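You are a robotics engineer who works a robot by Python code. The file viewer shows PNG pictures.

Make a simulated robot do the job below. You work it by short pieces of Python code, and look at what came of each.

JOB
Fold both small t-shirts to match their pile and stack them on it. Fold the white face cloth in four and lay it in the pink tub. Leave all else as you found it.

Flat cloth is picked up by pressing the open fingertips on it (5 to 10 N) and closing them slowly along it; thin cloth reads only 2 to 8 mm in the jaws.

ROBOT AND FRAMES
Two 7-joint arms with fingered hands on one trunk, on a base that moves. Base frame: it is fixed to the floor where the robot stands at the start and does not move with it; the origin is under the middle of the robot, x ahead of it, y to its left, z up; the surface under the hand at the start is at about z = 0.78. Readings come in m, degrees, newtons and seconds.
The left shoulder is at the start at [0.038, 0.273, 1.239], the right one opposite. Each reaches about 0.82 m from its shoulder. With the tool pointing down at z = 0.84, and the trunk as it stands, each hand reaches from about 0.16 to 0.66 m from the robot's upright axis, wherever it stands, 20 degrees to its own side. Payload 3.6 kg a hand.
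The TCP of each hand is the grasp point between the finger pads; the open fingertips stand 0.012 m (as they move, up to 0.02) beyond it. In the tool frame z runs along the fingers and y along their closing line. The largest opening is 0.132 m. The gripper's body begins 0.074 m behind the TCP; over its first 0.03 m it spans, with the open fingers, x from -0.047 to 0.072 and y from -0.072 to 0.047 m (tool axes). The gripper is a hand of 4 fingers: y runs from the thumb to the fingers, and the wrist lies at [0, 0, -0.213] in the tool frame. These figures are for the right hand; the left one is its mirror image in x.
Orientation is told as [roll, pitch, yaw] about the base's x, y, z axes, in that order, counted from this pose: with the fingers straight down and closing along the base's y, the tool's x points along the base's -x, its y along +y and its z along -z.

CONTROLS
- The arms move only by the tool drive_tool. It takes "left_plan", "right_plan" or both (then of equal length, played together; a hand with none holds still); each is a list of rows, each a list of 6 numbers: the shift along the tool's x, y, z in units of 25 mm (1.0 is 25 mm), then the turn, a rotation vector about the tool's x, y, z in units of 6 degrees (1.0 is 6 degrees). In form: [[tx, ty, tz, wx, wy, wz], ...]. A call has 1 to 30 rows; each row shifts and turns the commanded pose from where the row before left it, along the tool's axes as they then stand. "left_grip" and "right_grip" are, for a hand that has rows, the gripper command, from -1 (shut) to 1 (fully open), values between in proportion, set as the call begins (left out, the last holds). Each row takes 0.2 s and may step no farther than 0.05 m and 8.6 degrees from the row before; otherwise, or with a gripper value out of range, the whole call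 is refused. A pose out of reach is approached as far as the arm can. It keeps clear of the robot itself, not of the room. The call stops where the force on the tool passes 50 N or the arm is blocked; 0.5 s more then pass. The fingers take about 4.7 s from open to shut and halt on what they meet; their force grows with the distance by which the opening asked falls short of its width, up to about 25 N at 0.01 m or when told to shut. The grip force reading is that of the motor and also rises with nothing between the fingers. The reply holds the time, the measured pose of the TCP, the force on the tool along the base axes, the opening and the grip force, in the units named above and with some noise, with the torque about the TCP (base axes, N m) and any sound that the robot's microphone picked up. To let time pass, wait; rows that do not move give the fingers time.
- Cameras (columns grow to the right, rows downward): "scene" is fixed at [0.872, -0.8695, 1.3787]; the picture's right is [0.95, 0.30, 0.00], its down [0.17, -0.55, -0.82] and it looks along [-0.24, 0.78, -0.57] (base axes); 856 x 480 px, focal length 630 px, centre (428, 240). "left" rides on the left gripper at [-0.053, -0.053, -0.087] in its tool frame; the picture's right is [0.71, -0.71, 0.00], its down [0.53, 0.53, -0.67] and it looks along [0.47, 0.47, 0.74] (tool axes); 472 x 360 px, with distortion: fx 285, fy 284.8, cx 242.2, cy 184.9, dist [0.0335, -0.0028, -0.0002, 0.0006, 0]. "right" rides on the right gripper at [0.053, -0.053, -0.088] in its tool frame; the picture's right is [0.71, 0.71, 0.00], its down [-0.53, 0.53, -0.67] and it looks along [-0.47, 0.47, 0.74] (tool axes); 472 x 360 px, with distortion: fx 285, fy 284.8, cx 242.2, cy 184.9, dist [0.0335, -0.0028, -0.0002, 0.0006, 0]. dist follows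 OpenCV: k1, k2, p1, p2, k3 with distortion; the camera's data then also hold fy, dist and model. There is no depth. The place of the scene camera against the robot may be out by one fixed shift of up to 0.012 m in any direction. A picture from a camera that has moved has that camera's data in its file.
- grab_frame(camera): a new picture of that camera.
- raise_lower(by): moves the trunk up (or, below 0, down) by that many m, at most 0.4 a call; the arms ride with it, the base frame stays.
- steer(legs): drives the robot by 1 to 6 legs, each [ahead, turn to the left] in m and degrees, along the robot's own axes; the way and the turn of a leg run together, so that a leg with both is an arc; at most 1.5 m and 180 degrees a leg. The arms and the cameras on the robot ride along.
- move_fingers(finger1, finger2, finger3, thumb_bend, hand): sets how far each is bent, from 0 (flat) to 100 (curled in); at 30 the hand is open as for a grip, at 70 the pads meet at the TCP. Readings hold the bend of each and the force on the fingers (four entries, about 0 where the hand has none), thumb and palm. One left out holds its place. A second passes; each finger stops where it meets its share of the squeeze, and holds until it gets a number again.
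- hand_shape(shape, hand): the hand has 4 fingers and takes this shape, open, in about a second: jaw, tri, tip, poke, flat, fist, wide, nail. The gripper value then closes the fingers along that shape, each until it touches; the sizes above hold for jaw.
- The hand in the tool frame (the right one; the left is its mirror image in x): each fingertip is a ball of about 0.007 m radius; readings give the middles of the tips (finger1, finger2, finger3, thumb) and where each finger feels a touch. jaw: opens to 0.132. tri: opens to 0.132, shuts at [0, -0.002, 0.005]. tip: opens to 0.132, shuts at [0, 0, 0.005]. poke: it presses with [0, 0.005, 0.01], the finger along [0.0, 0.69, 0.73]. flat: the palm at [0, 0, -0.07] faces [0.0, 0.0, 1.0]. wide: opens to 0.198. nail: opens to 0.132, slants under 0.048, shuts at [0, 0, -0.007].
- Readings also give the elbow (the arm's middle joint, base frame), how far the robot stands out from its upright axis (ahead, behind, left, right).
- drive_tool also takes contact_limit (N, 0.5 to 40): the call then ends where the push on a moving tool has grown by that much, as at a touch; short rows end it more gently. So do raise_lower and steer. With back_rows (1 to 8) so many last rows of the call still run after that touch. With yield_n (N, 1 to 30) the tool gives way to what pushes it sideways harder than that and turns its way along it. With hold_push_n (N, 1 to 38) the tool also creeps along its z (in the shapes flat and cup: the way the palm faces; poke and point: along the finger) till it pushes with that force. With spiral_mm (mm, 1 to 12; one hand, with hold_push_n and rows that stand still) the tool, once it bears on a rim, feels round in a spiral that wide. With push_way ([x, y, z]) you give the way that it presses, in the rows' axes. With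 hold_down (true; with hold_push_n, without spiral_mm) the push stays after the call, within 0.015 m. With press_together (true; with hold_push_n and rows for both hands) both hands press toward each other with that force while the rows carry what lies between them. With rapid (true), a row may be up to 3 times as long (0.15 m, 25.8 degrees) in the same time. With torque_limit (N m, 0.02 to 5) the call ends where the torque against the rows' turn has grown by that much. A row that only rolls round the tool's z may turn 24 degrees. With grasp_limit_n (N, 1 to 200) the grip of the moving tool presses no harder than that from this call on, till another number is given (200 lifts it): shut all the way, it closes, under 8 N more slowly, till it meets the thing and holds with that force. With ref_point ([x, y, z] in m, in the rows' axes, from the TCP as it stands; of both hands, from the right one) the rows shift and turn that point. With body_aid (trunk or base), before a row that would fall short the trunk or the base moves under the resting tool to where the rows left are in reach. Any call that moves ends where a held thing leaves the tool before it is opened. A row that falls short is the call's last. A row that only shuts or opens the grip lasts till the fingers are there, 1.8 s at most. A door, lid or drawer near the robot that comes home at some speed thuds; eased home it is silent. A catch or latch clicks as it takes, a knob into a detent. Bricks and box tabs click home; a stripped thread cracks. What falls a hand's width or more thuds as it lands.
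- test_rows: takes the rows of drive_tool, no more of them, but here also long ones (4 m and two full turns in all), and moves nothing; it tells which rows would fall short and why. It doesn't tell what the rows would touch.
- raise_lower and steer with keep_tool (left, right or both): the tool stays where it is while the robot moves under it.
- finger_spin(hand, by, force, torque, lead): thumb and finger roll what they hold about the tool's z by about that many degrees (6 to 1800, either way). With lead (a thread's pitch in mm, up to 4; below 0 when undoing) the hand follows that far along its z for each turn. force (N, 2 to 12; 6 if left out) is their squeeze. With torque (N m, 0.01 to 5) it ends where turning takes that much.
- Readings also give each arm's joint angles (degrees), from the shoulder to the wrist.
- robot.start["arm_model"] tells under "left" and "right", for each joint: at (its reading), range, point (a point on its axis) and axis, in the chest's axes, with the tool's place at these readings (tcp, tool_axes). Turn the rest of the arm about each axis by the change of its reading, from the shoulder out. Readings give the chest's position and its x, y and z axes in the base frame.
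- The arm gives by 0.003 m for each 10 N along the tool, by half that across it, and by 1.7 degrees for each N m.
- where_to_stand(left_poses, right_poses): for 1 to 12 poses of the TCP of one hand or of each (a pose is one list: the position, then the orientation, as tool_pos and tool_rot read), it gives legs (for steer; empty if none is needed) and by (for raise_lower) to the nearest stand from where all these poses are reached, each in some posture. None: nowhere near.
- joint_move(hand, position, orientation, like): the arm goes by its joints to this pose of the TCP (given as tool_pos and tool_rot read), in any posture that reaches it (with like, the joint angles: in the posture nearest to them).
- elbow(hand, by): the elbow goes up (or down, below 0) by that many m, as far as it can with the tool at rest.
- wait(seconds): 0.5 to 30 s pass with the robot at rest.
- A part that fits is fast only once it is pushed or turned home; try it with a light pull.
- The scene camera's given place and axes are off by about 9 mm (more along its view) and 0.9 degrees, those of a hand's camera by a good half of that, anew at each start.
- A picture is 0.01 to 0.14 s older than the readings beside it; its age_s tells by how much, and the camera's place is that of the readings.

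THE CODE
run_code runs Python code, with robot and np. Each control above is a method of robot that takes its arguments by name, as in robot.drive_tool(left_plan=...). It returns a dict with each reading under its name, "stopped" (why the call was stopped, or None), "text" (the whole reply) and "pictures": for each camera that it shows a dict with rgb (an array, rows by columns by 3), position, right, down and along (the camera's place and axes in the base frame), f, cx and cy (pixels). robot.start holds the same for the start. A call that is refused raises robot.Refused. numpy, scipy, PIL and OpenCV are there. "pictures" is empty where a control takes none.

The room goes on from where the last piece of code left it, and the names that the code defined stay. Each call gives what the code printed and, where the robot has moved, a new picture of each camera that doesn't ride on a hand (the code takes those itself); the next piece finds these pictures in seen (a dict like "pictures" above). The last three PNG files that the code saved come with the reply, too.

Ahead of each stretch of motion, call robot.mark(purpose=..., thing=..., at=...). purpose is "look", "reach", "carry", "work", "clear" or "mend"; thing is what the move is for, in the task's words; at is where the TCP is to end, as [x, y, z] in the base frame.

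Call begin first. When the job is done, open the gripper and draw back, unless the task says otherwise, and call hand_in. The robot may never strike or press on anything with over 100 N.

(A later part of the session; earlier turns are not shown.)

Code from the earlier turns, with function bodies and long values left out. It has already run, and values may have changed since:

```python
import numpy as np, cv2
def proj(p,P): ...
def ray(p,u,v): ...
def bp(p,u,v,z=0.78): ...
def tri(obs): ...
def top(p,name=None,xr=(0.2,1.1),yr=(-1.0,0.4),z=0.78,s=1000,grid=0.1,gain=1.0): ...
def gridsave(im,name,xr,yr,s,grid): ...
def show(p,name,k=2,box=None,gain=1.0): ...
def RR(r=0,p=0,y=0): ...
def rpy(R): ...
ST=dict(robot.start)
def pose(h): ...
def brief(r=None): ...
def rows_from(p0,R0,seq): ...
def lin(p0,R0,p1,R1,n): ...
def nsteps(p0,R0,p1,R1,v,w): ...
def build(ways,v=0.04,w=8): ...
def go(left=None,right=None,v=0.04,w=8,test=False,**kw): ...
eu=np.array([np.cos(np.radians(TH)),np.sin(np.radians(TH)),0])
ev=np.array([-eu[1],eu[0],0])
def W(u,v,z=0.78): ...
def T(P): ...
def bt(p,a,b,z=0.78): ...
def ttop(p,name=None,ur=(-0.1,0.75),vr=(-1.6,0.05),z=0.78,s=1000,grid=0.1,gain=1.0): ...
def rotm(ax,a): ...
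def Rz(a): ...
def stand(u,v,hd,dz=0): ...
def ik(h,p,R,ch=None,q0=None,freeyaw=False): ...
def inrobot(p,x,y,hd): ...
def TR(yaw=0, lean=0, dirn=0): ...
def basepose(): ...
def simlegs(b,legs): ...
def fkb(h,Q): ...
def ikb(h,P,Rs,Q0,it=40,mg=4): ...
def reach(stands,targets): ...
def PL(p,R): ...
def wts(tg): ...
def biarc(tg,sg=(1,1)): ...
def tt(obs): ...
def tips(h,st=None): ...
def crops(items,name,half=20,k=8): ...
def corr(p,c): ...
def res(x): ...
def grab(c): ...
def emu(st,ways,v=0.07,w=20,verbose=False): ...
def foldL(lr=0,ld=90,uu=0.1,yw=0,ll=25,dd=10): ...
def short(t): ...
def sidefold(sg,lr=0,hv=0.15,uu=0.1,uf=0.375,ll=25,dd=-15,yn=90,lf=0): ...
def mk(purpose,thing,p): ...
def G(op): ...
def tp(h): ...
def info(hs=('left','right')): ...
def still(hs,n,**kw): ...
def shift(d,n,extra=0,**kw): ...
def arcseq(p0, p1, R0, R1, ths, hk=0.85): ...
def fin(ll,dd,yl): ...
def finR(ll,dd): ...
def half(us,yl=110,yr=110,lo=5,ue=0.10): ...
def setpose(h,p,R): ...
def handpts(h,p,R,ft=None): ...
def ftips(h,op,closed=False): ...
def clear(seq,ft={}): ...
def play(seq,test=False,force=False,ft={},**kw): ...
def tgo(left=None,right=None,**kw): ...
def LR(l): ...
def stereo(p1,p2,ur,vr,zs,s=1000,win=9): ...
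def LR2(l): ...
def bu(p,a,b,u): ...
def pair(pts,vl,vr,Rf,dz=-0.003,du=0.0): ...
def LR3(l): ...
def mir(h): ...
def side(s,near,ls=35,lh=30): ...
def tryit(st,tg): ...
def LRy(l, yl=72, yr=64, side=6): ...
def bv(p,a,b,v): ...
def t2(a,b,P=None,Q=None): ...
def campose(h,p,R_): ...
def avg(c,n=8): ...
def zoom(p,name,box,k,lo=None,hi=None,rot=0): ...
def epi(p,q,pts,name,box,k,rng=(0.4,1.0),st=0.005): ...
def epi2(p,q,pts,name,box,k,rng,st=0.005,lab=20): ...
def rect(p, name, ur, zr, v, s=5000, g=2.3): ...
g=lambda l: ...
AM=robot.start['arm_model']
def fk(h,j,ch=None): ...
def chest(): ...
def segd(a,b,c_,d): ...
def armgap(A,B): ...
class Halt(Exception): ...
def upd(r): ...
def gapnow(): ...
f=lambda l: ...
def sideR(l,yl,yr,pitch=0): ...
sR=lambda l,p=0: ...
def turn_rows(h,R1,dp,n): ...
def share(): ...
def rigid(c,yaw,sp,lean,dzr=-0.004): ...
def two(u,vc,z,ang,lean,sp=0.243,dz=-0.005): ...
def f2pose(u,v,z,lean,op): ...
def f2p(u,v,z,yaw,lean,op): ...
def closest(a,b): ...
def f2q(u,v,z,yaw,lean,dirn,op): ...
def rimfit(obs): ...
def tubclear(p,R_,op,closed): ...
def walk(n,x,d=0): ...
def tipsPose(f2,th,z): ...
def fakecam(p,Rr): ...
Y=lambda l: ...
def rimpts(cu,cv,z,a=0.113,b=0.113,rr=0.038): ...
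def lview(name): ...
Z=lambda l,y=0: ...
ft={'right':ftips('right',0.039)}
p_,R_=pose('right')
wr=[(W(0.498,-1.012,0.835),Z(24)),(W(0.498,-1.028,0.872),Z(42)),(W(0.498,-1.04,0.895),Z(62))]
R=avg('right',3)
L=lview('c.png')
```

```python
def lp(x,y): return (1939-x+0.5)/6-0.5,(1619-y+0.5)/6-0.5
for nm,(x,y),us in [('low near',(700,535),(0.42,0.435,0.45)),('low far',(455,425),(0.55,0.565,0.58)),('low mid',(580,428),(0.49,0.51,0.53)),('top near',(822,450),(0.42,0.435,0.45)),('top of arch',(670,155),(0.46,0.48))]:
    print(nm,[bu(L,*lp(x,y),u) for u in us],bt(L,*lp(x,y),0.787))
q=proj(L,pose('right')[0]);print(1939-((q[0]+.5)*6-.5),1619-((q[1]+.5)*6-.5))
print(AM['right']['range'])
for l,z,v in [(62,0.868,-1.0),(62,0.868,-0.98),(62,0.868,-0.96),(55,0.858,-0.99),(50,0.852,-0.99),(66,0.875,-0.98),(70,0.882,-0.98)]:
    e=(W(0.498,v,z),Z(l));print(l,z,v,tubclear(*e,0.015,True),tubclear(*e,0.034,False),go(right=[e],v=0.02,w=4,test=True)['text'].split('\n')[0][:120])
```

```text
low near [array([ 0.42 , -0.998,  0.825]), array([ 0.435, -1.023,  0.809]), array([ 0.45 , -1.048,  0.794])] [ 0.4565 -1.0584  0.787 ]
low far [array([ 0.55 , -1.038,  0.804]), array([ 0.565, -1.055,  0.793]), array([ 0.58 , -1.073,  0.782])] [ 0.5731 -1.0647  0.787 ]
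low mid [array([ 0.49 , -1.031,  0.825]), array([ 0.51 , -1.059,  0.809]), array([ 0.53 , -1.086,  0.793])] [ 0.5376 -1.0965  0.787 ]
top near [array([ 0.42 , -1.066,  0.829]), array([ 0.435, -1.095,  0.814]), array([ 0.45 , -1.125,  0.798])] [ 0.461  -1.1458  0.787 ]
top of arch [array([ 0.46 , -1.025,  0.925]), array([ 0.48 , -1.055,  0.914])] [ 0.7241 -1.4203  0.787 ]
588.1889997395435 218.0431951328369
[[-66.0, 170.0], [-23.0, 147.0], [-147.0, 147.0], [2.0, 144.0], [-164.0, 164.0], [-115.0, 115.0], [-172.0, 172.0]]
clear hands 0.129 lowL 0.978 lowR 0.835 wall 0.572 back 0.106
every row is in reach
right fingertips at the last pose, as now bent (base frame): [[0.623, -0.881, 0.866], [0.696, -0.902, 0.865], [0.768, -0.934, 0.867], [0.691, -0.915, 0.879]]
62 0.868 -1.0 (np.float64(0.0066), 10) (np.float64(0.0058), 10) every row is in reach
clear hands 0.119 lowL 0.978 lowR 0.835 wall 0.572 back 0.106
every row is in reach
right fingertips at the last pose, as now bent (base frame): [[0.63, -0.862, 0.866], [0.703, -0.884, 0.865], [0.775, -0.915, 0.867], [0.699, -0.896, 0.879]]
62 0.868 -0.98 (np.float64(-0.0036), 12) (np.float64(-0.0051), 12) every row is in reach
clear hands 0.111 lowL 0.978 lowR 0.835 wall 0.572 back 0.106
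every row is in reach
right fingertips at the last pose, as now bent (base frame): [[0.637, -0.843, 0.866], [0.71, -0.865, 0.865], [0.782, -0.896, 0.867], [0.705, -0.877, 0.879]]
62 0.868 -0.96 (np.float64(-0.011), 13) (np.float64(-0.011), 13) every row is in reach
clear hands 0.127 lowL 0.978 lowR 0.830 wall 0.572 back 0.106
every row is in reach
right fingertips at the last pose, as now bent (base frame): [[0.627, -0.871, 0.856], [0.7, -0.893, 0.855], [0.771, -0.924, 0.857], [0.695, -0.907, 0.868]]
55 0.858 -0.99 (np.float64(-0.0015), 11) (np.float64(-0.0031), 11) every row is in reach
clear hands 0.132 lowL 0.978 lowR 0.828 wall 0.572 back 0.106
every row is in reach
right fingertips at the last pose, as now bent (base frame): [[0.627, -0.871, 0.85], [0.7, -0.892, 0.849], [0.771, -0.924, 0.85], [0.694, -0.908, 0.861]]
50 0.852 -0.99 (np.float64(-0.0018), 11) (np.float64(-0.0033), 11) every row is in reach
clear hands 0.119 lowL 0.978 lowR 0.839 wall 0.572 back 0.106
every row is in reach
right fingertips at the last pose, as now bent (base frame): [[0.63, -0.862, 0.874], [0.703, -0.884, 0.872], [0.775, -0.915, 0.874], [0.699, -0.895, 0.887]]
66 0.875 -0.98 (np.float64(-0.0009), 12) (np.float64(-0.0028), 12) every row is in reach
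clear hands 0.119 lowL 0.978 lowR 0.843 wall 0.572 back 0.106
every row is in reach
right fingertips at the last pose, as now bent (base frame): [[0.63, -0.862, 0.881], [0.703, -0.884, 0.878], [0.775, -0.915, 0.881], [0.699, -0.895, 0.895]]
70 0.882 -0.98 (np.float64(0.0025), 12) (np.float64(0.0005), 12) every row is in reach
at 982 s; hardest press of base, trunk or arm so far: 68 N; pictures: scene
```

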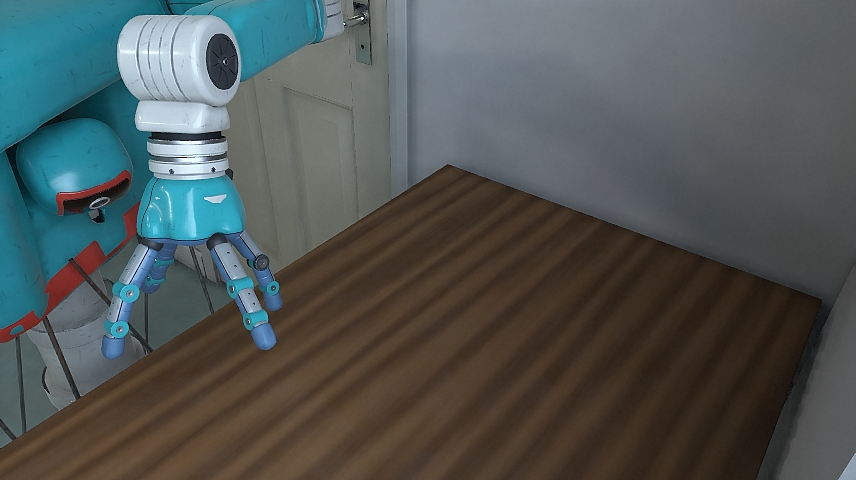

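```python
wr=[(W(0.498,-1.052,0.908),Z(60)),(W(0.498,-1.082,0.910),Z(60)),(W(0.498,-1.08,0.897),Z(62))]
print([tubclear(*w_,0.015,True) for w_ in wr])
r=tgo(right=wr,v=0.009,w=4);info(['right'])
R=avg('right',3);show(R,'b.png',2);L=lview('c.png')
```

```text
[(np.float64(0.0587), 26), (np.float64(0.0605), 26), (np.float64(0.0492), 26)]
clear hands 0.148 lowL 0.978 lowR 0.861 wall 0.572 back 0.106
right [ 0.4971 -1.0808  0.8967] F [0.6, -1.7, 0.4] gap 0.016 gf 25.2 ff [0.0, 0.0, 0.0, 0.0, 0.0, 0.1] j [  70   71  -88   72 -126  108  132]
at 985 s; hardest press of base, trunk or arm so far: 68 N; pictures: scene, b.png, c.png
```

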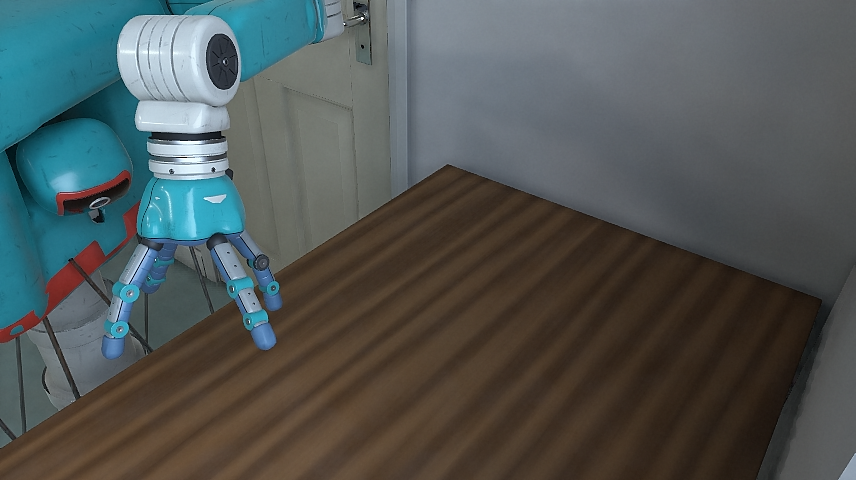

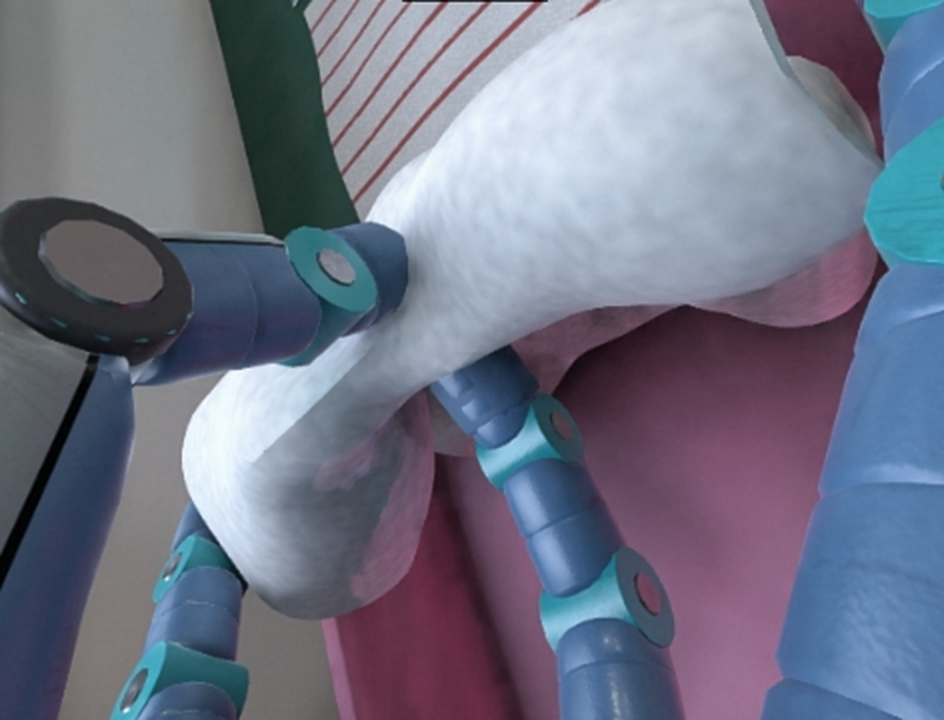

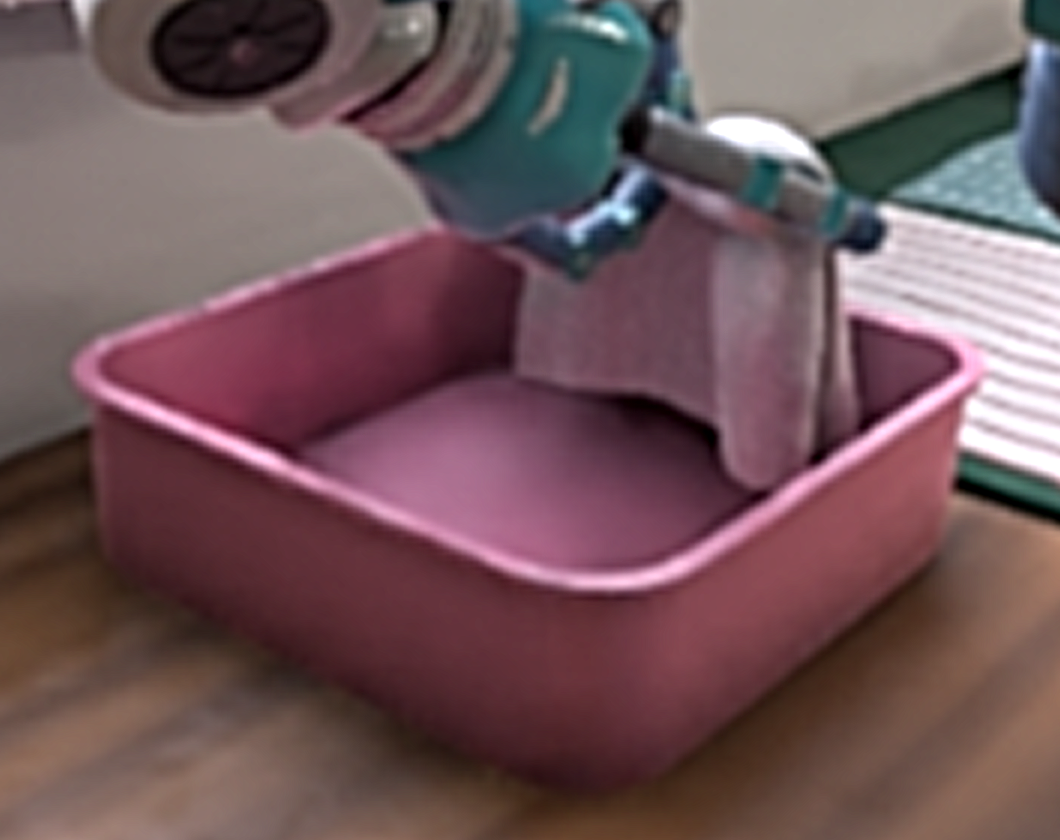

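```python
print('near',bt(L,*lp(755,487),0.787),'far',bt(L,*lp(518,375),0.787))
wr=[(W(0.498,-1.066,0.887),Z(63)),(W(0.498,-1.04,0.878),Z(64))]
print([tubclear(*w_,0.015,True) for w_ in wr])
r=tgo(right=wr,v=0.007,w=4);info(['right'])
R=avg('right',3);show(R,'b.png',2);L=lview('c.png')
```

```text
near [ 0.4626 -1.102   0.787 ] far [ 0.5864 -1.1182  0.787 ]
[(np.float64(0.0411), 26), (np.float64(0.0305), 36)]
clear hands 0.150 lowL 0.978 lowR 0.843 wall 0.572 back 0.106
right [ 0.4982 -1.0398  0.8786] F [0.4, -1.9, 0.3] gap 0.016 gf 25.1 ff [0.0, 0.0, 0.0, 0.0, 0.0, 0.0] j [  69   63  -88   68 -127  111  135]
at 988 s; hardest press of base, trunk or arm so far: 68 N; pictures: scene, b.png, c.png
```

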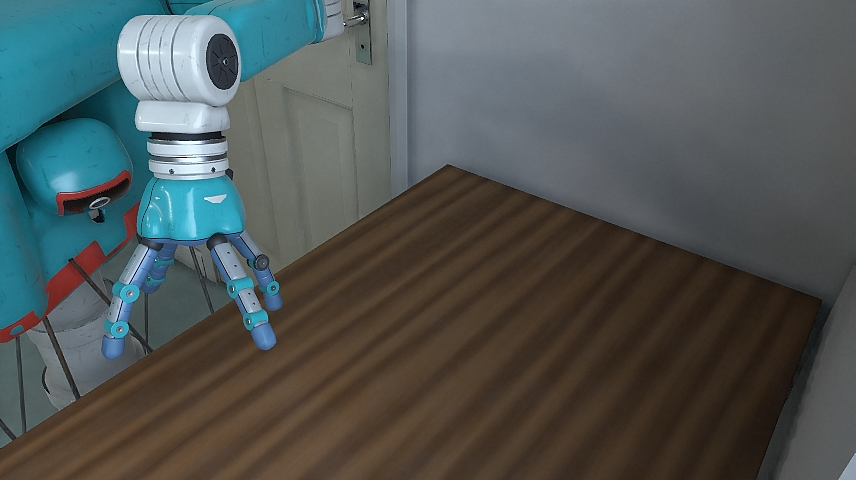

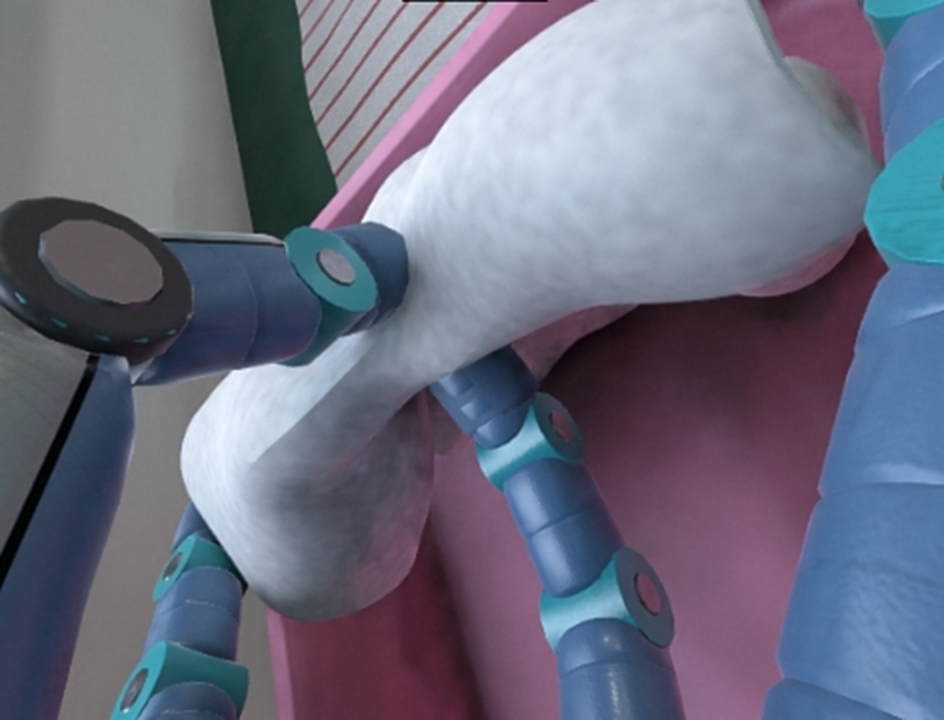

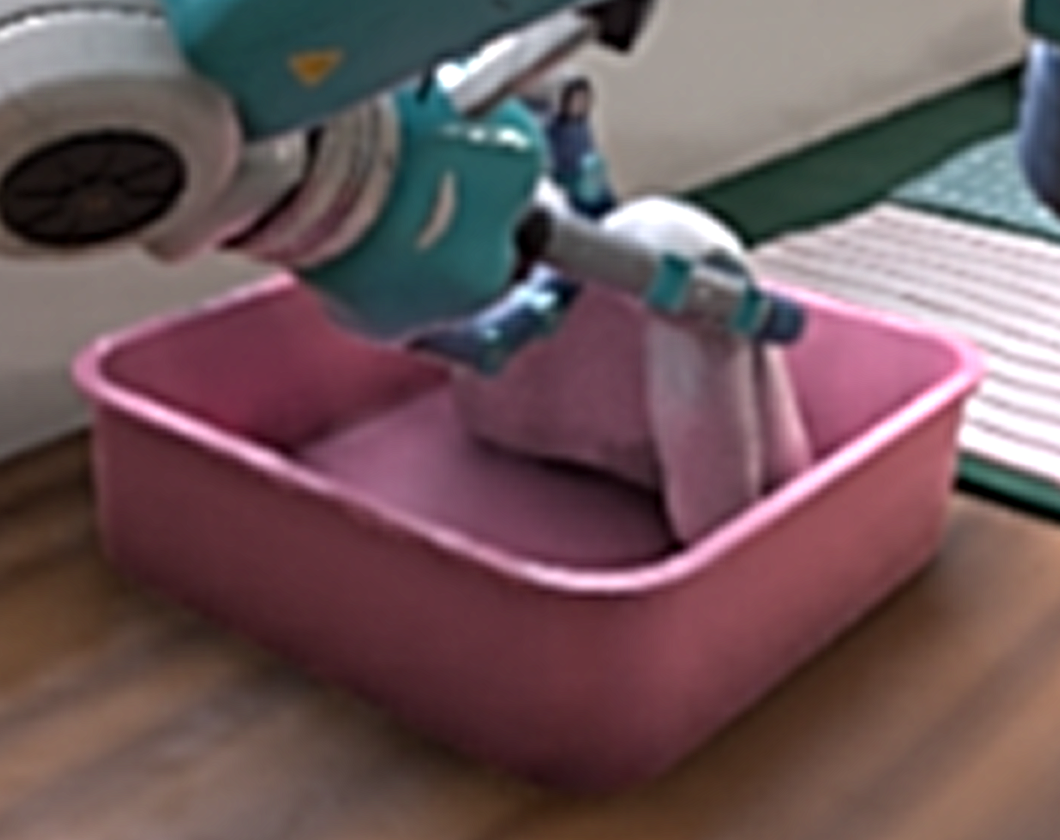

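```python
print('near',bt(L,*lp(690,548),0.787),'far',bt(L,*lp(470,435),0.787),'mid',bt(L,*lp(600,472),0.787))
for l in (45,50,55,60,65):
    out=[]
    for v in (-1.05,-1.04,-1.03,-1.02,-1.01,-1.0,-0.99):
        z=0.89
        while z>0.80 and min(tubclear(W(0.498,v,z-0.001),Z(l),0.015,True)[0],tubclear(W(0.498,v,z-0.001),Z(l),0.03,False)[0])>0.003: z-=0.001
        out.append(round(z,3))
    print(l,out)
show(L,'a.png',2,gain=1.2)
```

```text
near [ 0.4538 -1.0486  0.787 ] far [ 0.5633 -1.0621  0.787 ] mid [ 0.5096 -1.0722  0.787 ]
45 [0.8, 0.803, 0.813, 0.819, 0.828, 0.842, 0.857]
50 [0.808, 0.817, 0.824, 0.829, 0.838, 0.849, 0.861]
55 [0.822, 0.829, 0.835, 0.838, 0.847, 0.856, 0.865]
60 [0.834, 0.841, 0.845, 0.847, 0.854, 0.863, 0.871]
65 [0.846, 0.851, 0.855, 0.856, 0.862, 0.869, 0.876]
at 988 s; hardest press of base, trunk or arm so far: 68 N; pictures: a.png
```

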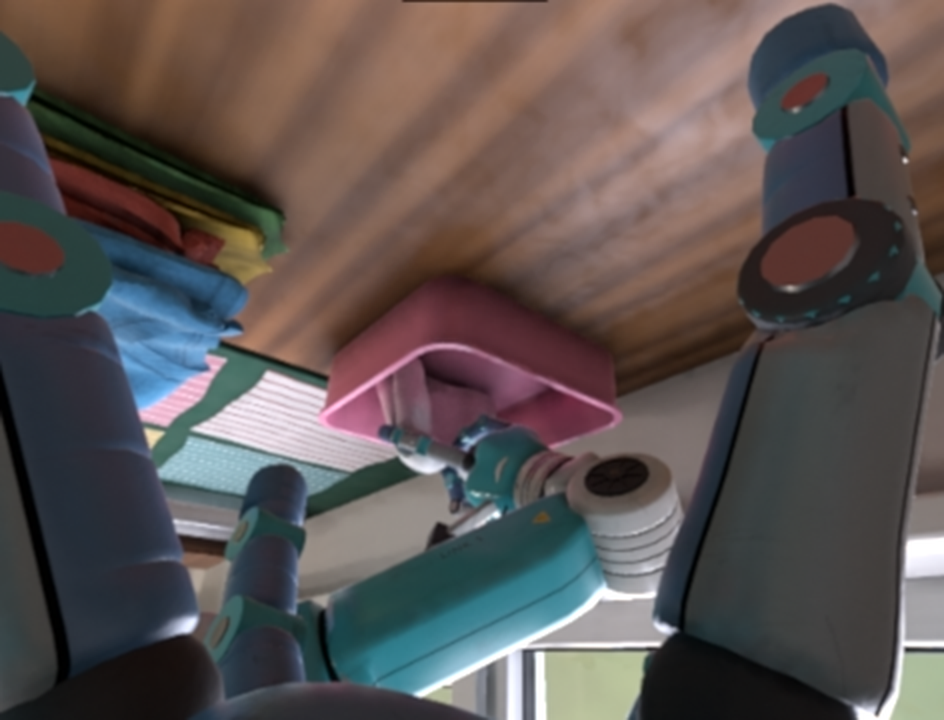

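```python
wr=[(W(0.498,-1.03,0.866),Z(63)),(W(0.498,-1.022,0.854),Z(61))]
print([tubclear(*w_,0.015,True) for w_ in wr])
r=tgo(right=wr,v=0.005,w=4,contact_limit=4);info(['right'])
R=avg('right',3);show(R,'b.png',2);L=lview('c.png')
```

```text
[(np.float64(0.0183), 36), (np.float64(0.0088), 36)]
clear hands 0.147 lowL 0.978 lowR 0.821 wall 0.572 back 0.106
right [ 0.4984 -1.0212  0.8538] F [0.4, -1.8, 0.4] gap 0.016 gf 25.0 ff [0.0, 0.1, 0.0, 0.0, 0.0, 0.1] j [  68   60  -87   66 -126  109  136]
at 990 s; hardest press of base, trunk or arm so far: 68 N; pictures: scene, b.png, c.png
```

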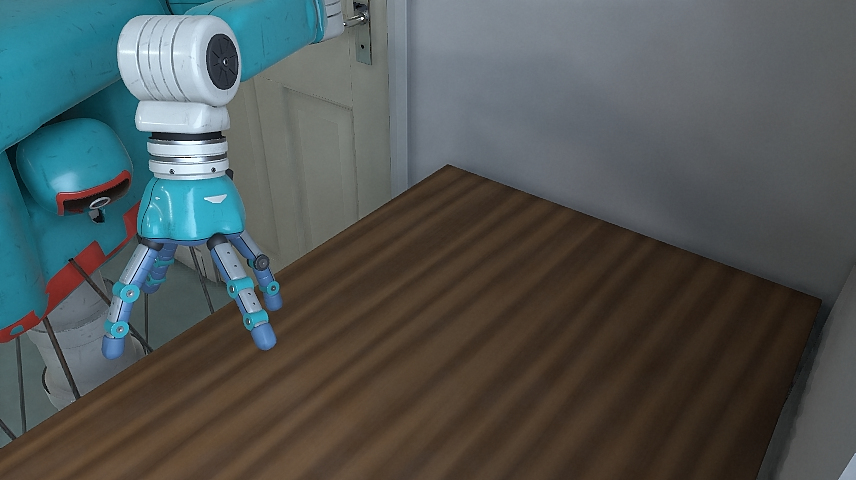

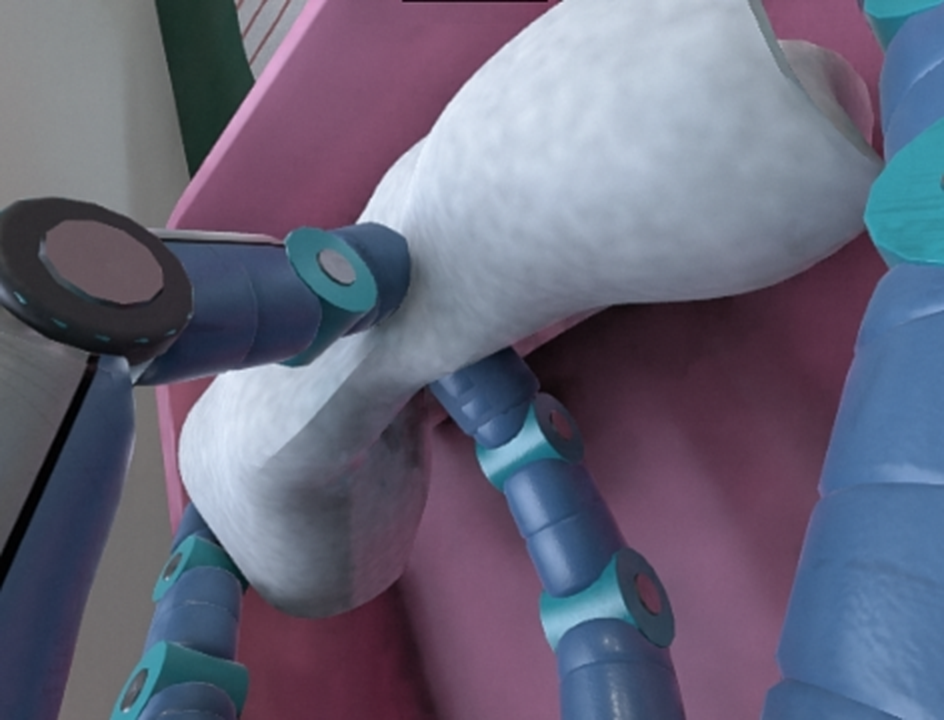

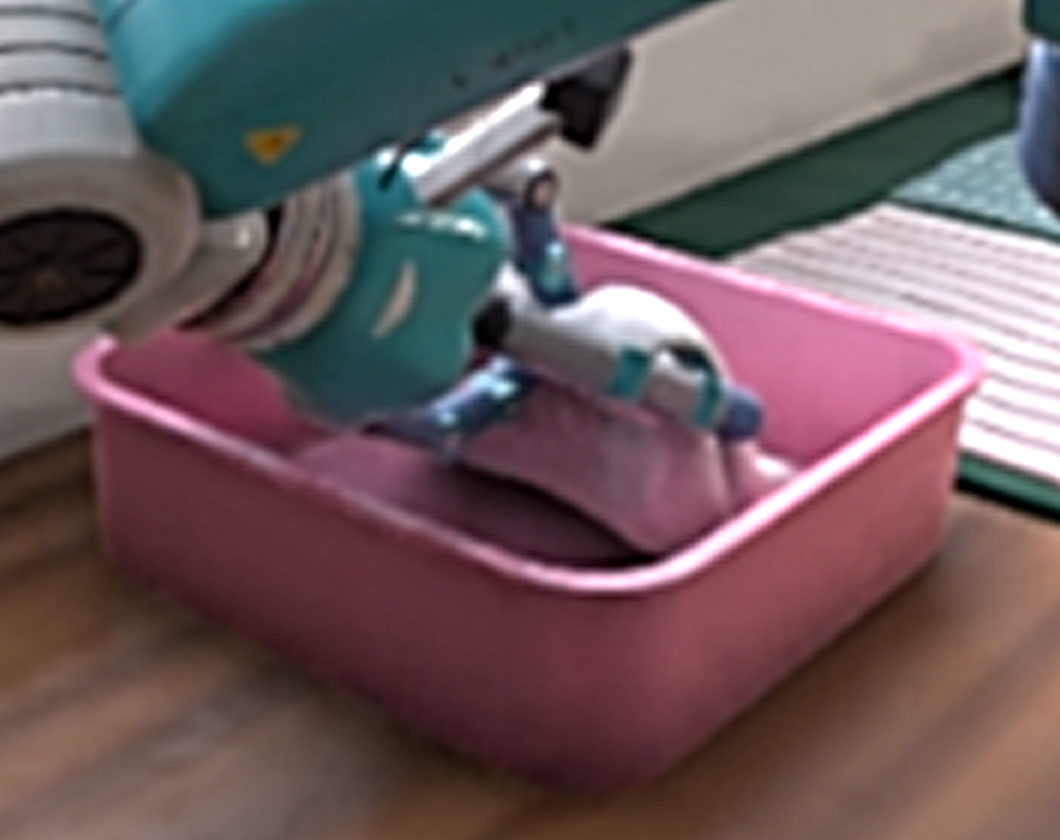

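```python
wr=[(W(0.498,-1.003,0.864),Z(60))]
print([tubclear(*w_,0.015,True) for w_ in wr],tubclear(*wr[0],0.034,False))
r=tgo(right=wr,v=0.006,w=4,contact_limit=4);info(['right'])
R=avg('right',3);show(R,'b.png',2);L=lview('c.png')
for w_ in [(W(0.498,-0.99,0.876),Z(60)),(W(0.498,-0.975,0.885),Z(56)),(W(0.498,-0.96,0.895),Z(50)),(W(0.498,-0.955,0.915),Z(40))]: print(tubclear(*w_,0.034,False))
```

```text
[(np.float64(0.0069), 10)] (np.float64(0.0061), 10)
clear hands 0.132 lowL 0.978 lowR 0.822 wall 0.572 back 0.106
right [ 0.4978 -1.0037  0.8638] F [0.3, -2.0, 0.4] gap 0.016 gf 25.1 ff [0.1, 0.0, 0.0, 0.0, 0.0, 0.0] j [  69   60  -86   66 -125  111  136]
(np.float64(0.0073), 12)
(np.float64(0.0056), 13)
(np.float64(0.019), 14)
(np.float64(0.0444), 16)
at 991 s; hardest press of base, trunk or arm so far: 68 N; pictures: scene, b.png, c.png
```

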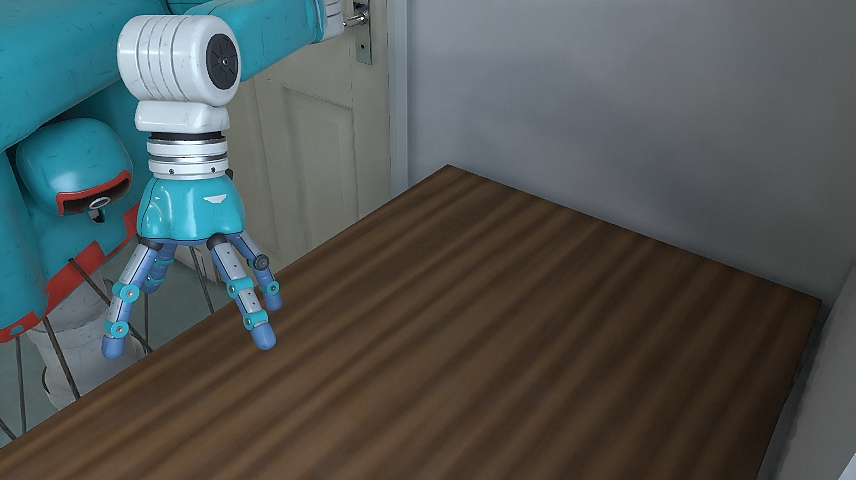

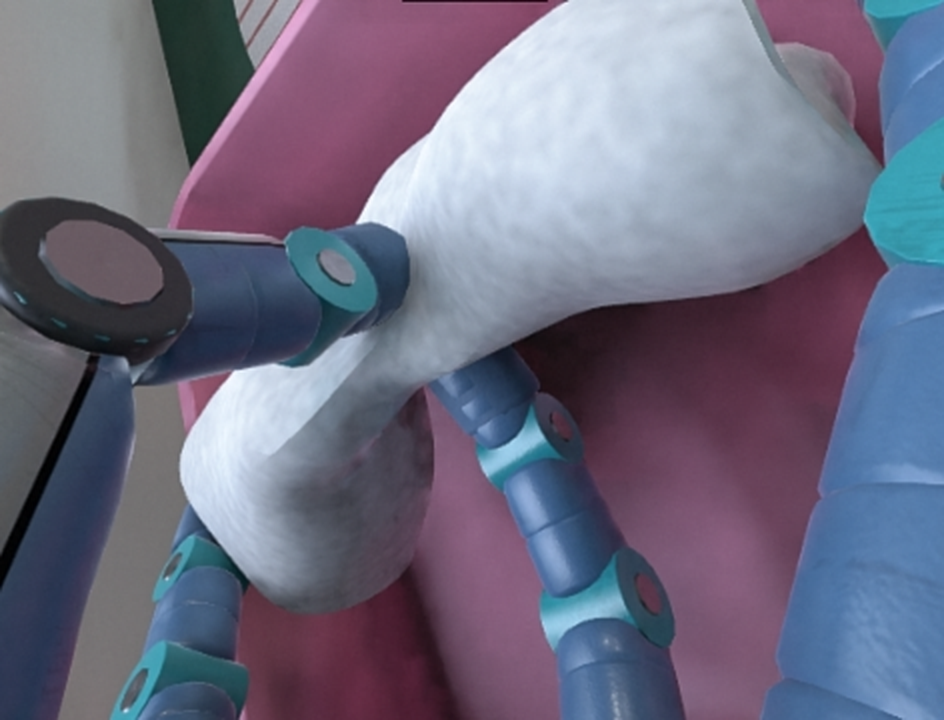

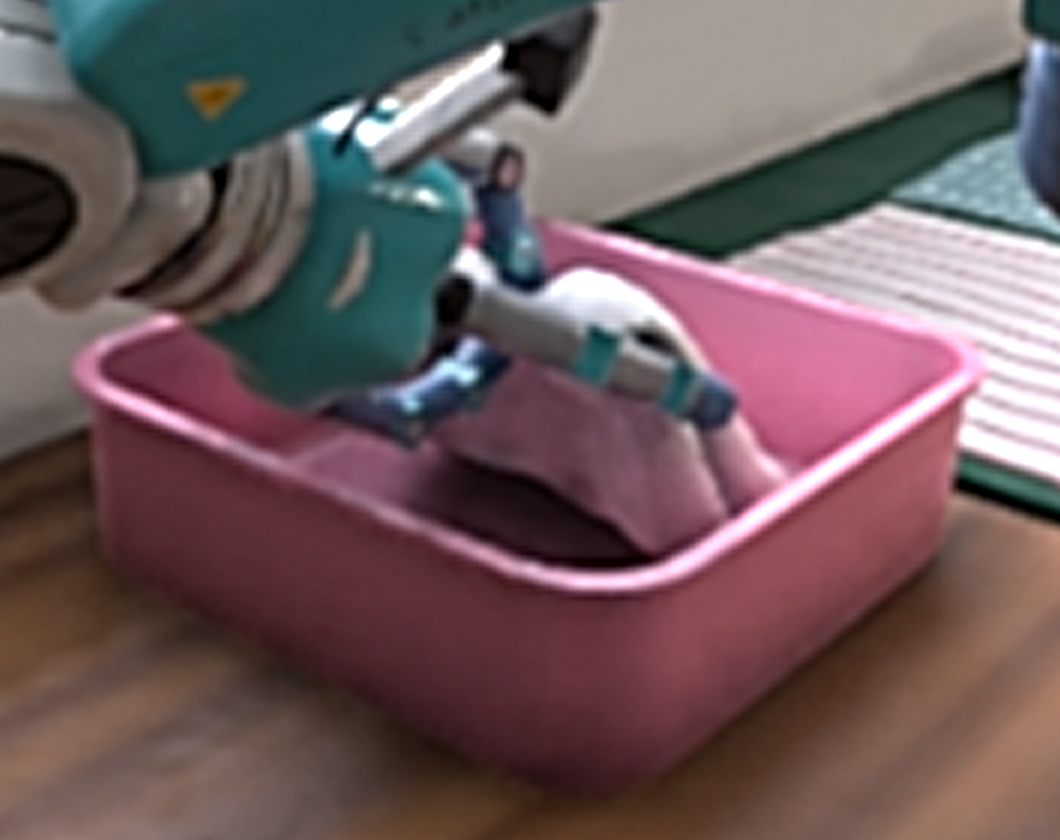

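```python
mk('clear','white face cloth',W(0.498,-0.96,0.90))
print(tubclear(*pose('right'),0.042,False))
ft={'right':ftips('right',0.042)}
r=still(['right'],6,right_grip=G(0.042));info(['right'])
R=avg('right',3);show(R,'b.png',2);L=lview('c.png')
```

```text
(np.float64(0.0062), 10)
right [ 0.4986 -1.0035  0.8648] F [0.4, -1.6, 0.7] gap 0.0416 gf 0.0 ff [0.1, 0.0, 0.0, 0.0, 0.0, 0.0] j [  70   60  -86   67 -125  111  136]
at 993 s; hardest press of base, trunk or arm so far: 68 N; pictures: scene, b.png, c.png
```

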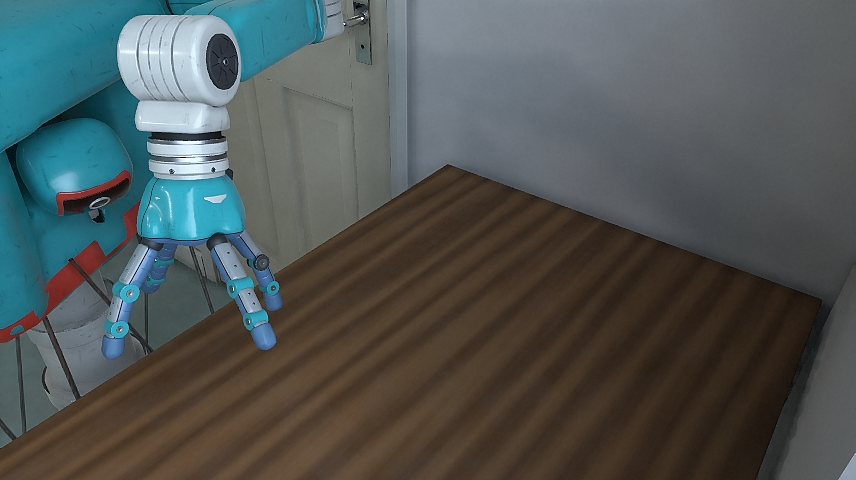

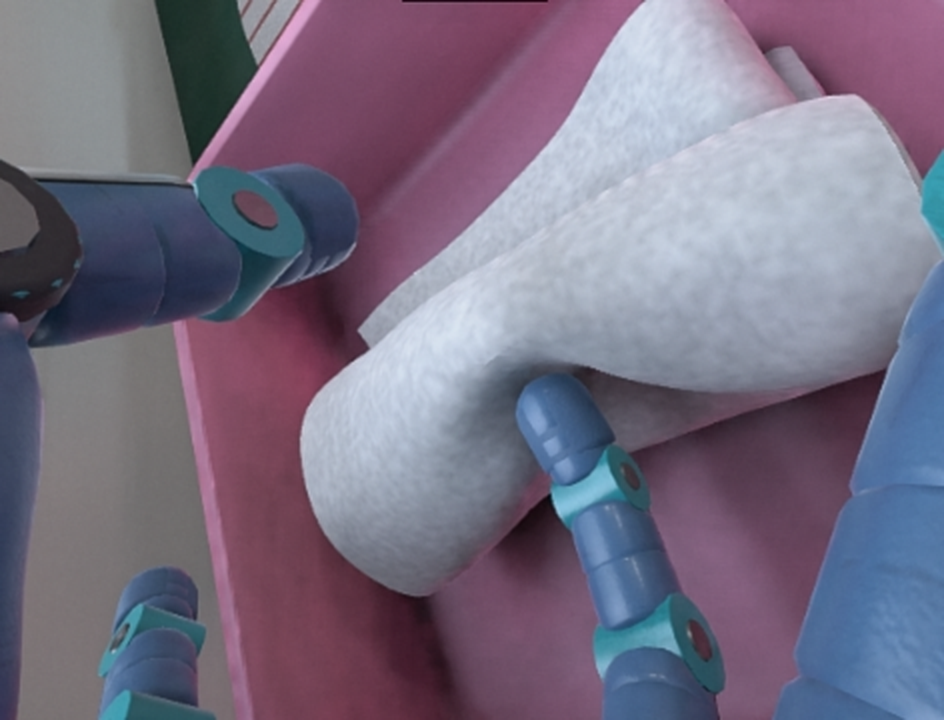

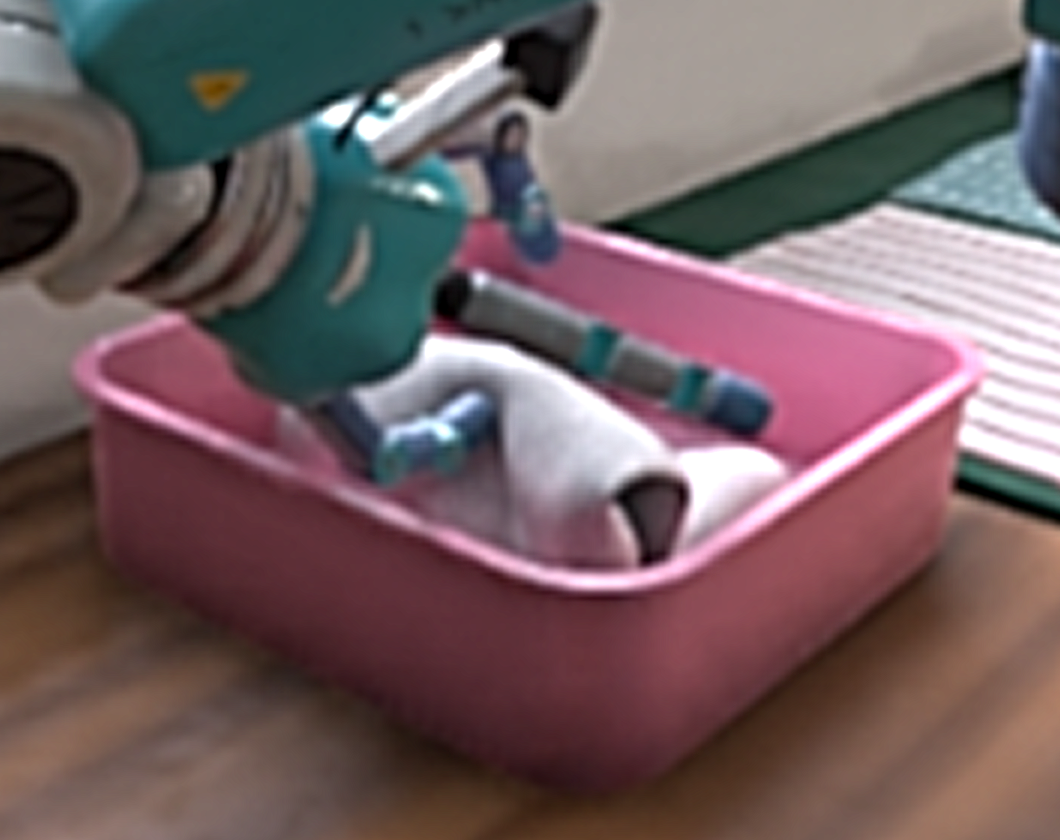

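```python
w3=[(W(0.498,-0.991,0.871),Z(55)),(W(0.498,-0.974,0.882),Z(49)),(W(0.498,-0.962,0.90),Z(42))]
print([tubclear(*w_,0.042,False) for w_ in w3])
assert min(tubclear(*w_,0.042,False)[0] for w_ in w3)>0.002
r=tgo(right=w3,v=0.007,w=4,ft=ft);info(['right'])
R=avg('right',4);show(R,'b.png',2);L=lview('c.png')
ttop(R,'a.png',ur=(0.36,0.64),vr=(-1.17,-0.89),z=0.795,s=3200,grid=0.02);print(T(R['position']))
```

```text
[(np.float64(0.0061), 12), (np.float64(0.0063), 13), (np.float64(0.0277), 15)]
clear hands 0.118 lowL 0.978 lowR 0.827 wall 0.572 back 0.090
right [ 0.4983 -0.962   0.8997] F [0.1, -1.9, 0.4] gap 0.0416 gf 0.1 ff [0.0, 0.0, 0.0, 0.1, 0.0, 0.0] j [  75   66  -82   73 -111  107  137]
[ 0.448674   -0.94327589  0.9812673 ]
at 995 s; hardest press of base, trunk or arm so far: 68 N; pictures: scene, b.png, c.png, a.png
```

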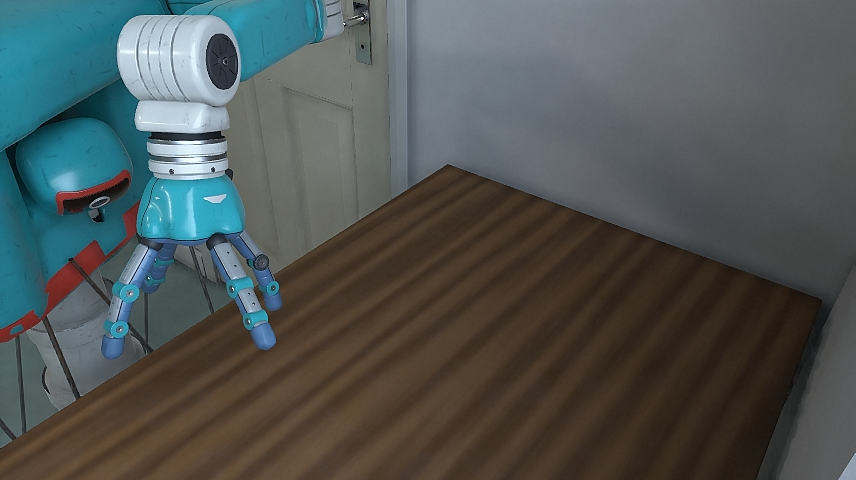

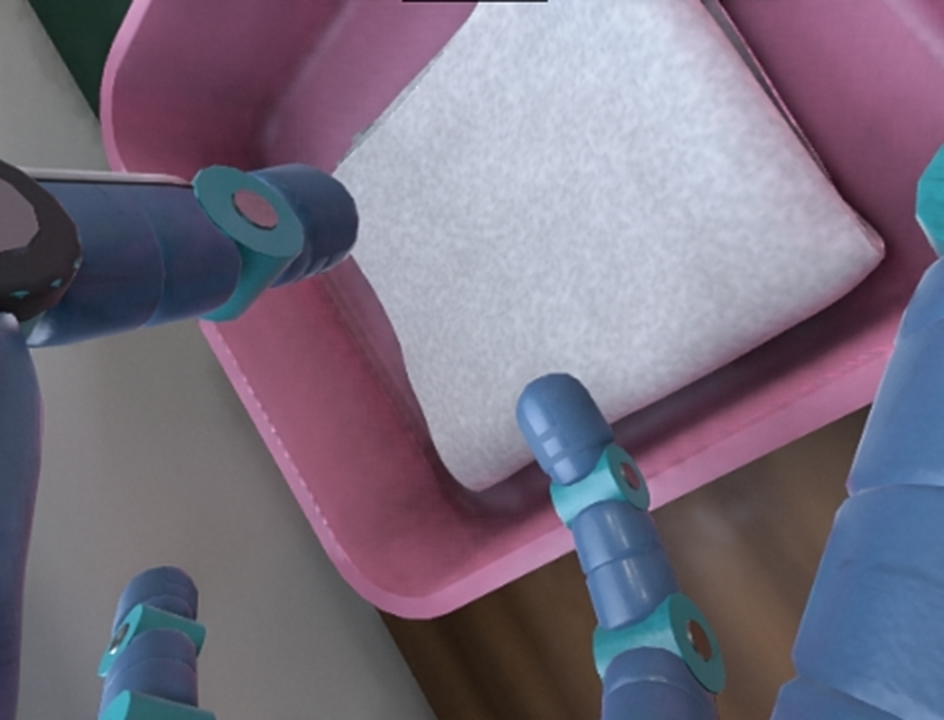

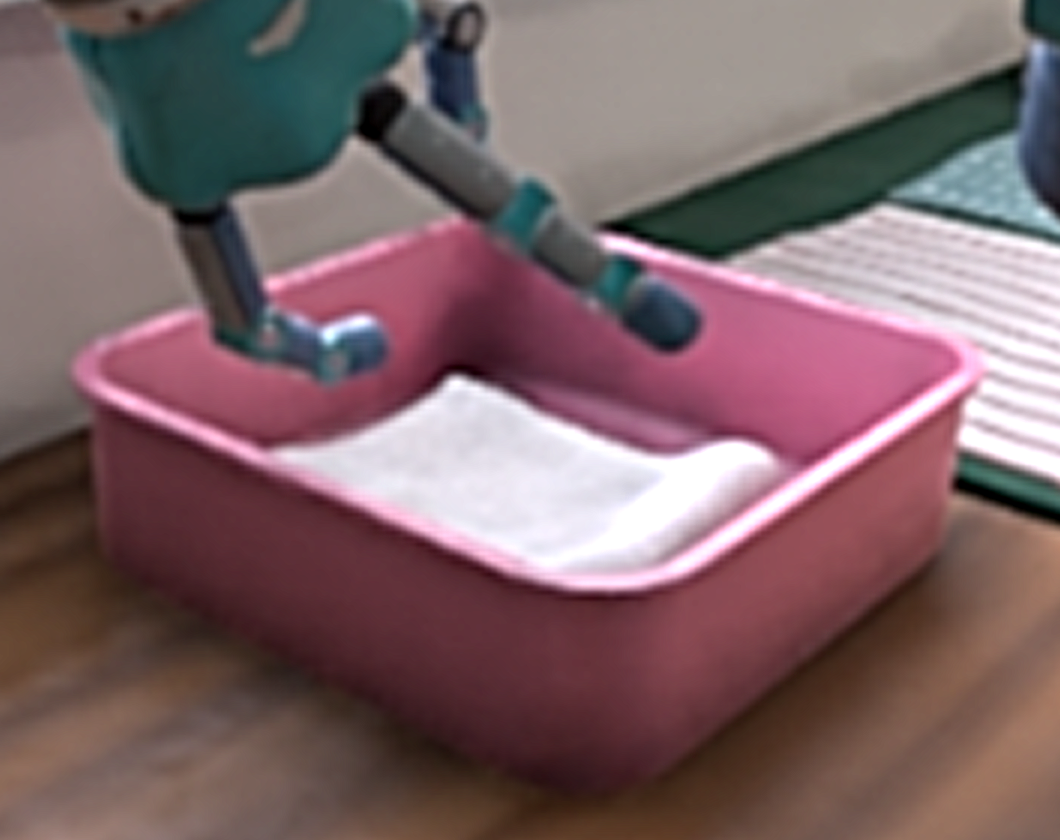

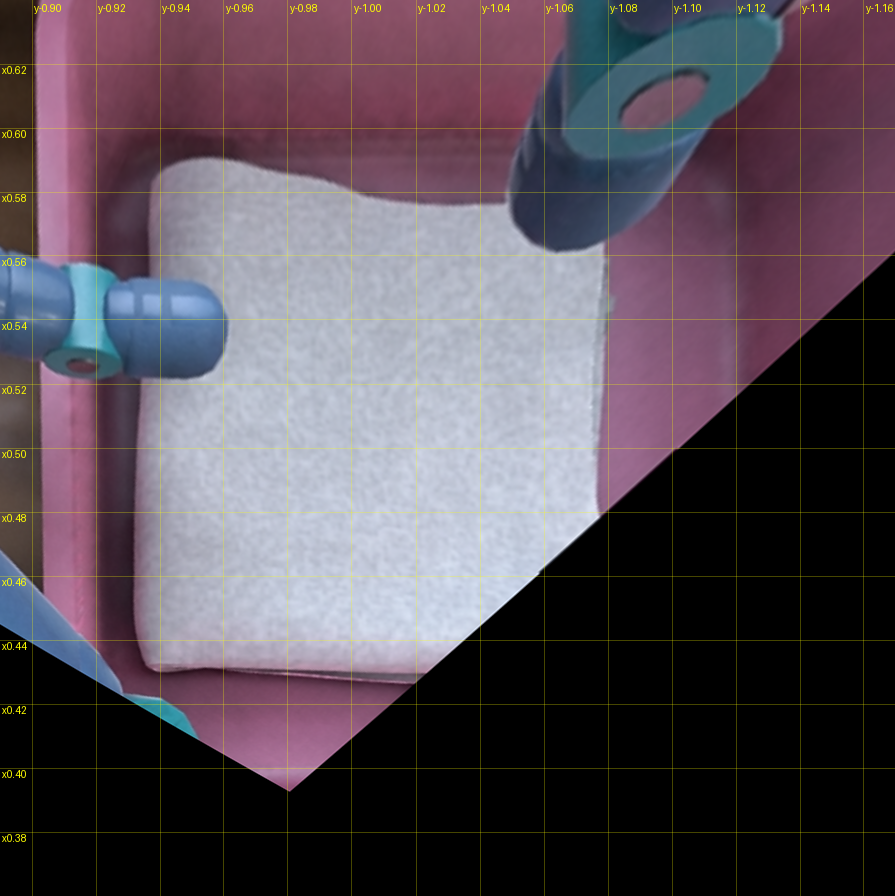

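```python
mk('clear','white face cloth',W(0.465,-1.075,0.98))
r=tgo(right=[(W(0.488,-1.0,0.95),TR(32,26,300)),(W(0.465,-1.075,0.98),TR(82,36,0))],v=0.025,w=8,ft=ft);info(['right'])
R=avg('right',10);show(R,'b.png',2);Rt7=R
ttop(R,'a.png',ur=(0.36,0.64),vr=(-1.17,-0.89),z=0.79,s=3200,grid=0.02);print(T(R['position']))
zoom(R,'c.png',(170,20,400,250),4)
```

```text
clear hands 0.123 lowL 0.978 lowR 0.874 wall 0.572 back 0.091
right [ 0.4638 -1.0746  0.9797] F [-2.6, -1.0, -1.5] gap 0.0416 gf 0.0 ff [0.0, 0.0, 0.0, 0.1, 0.0, 0.1] j [ 64 122 -79 111 -97  40  51]
[ 0.44736814 -1.12827629  1.05851582]
at 998 s; hardest press of base, trunk or arm so far: 68 N; pictures: scene, b.png, a.png, c.png
```

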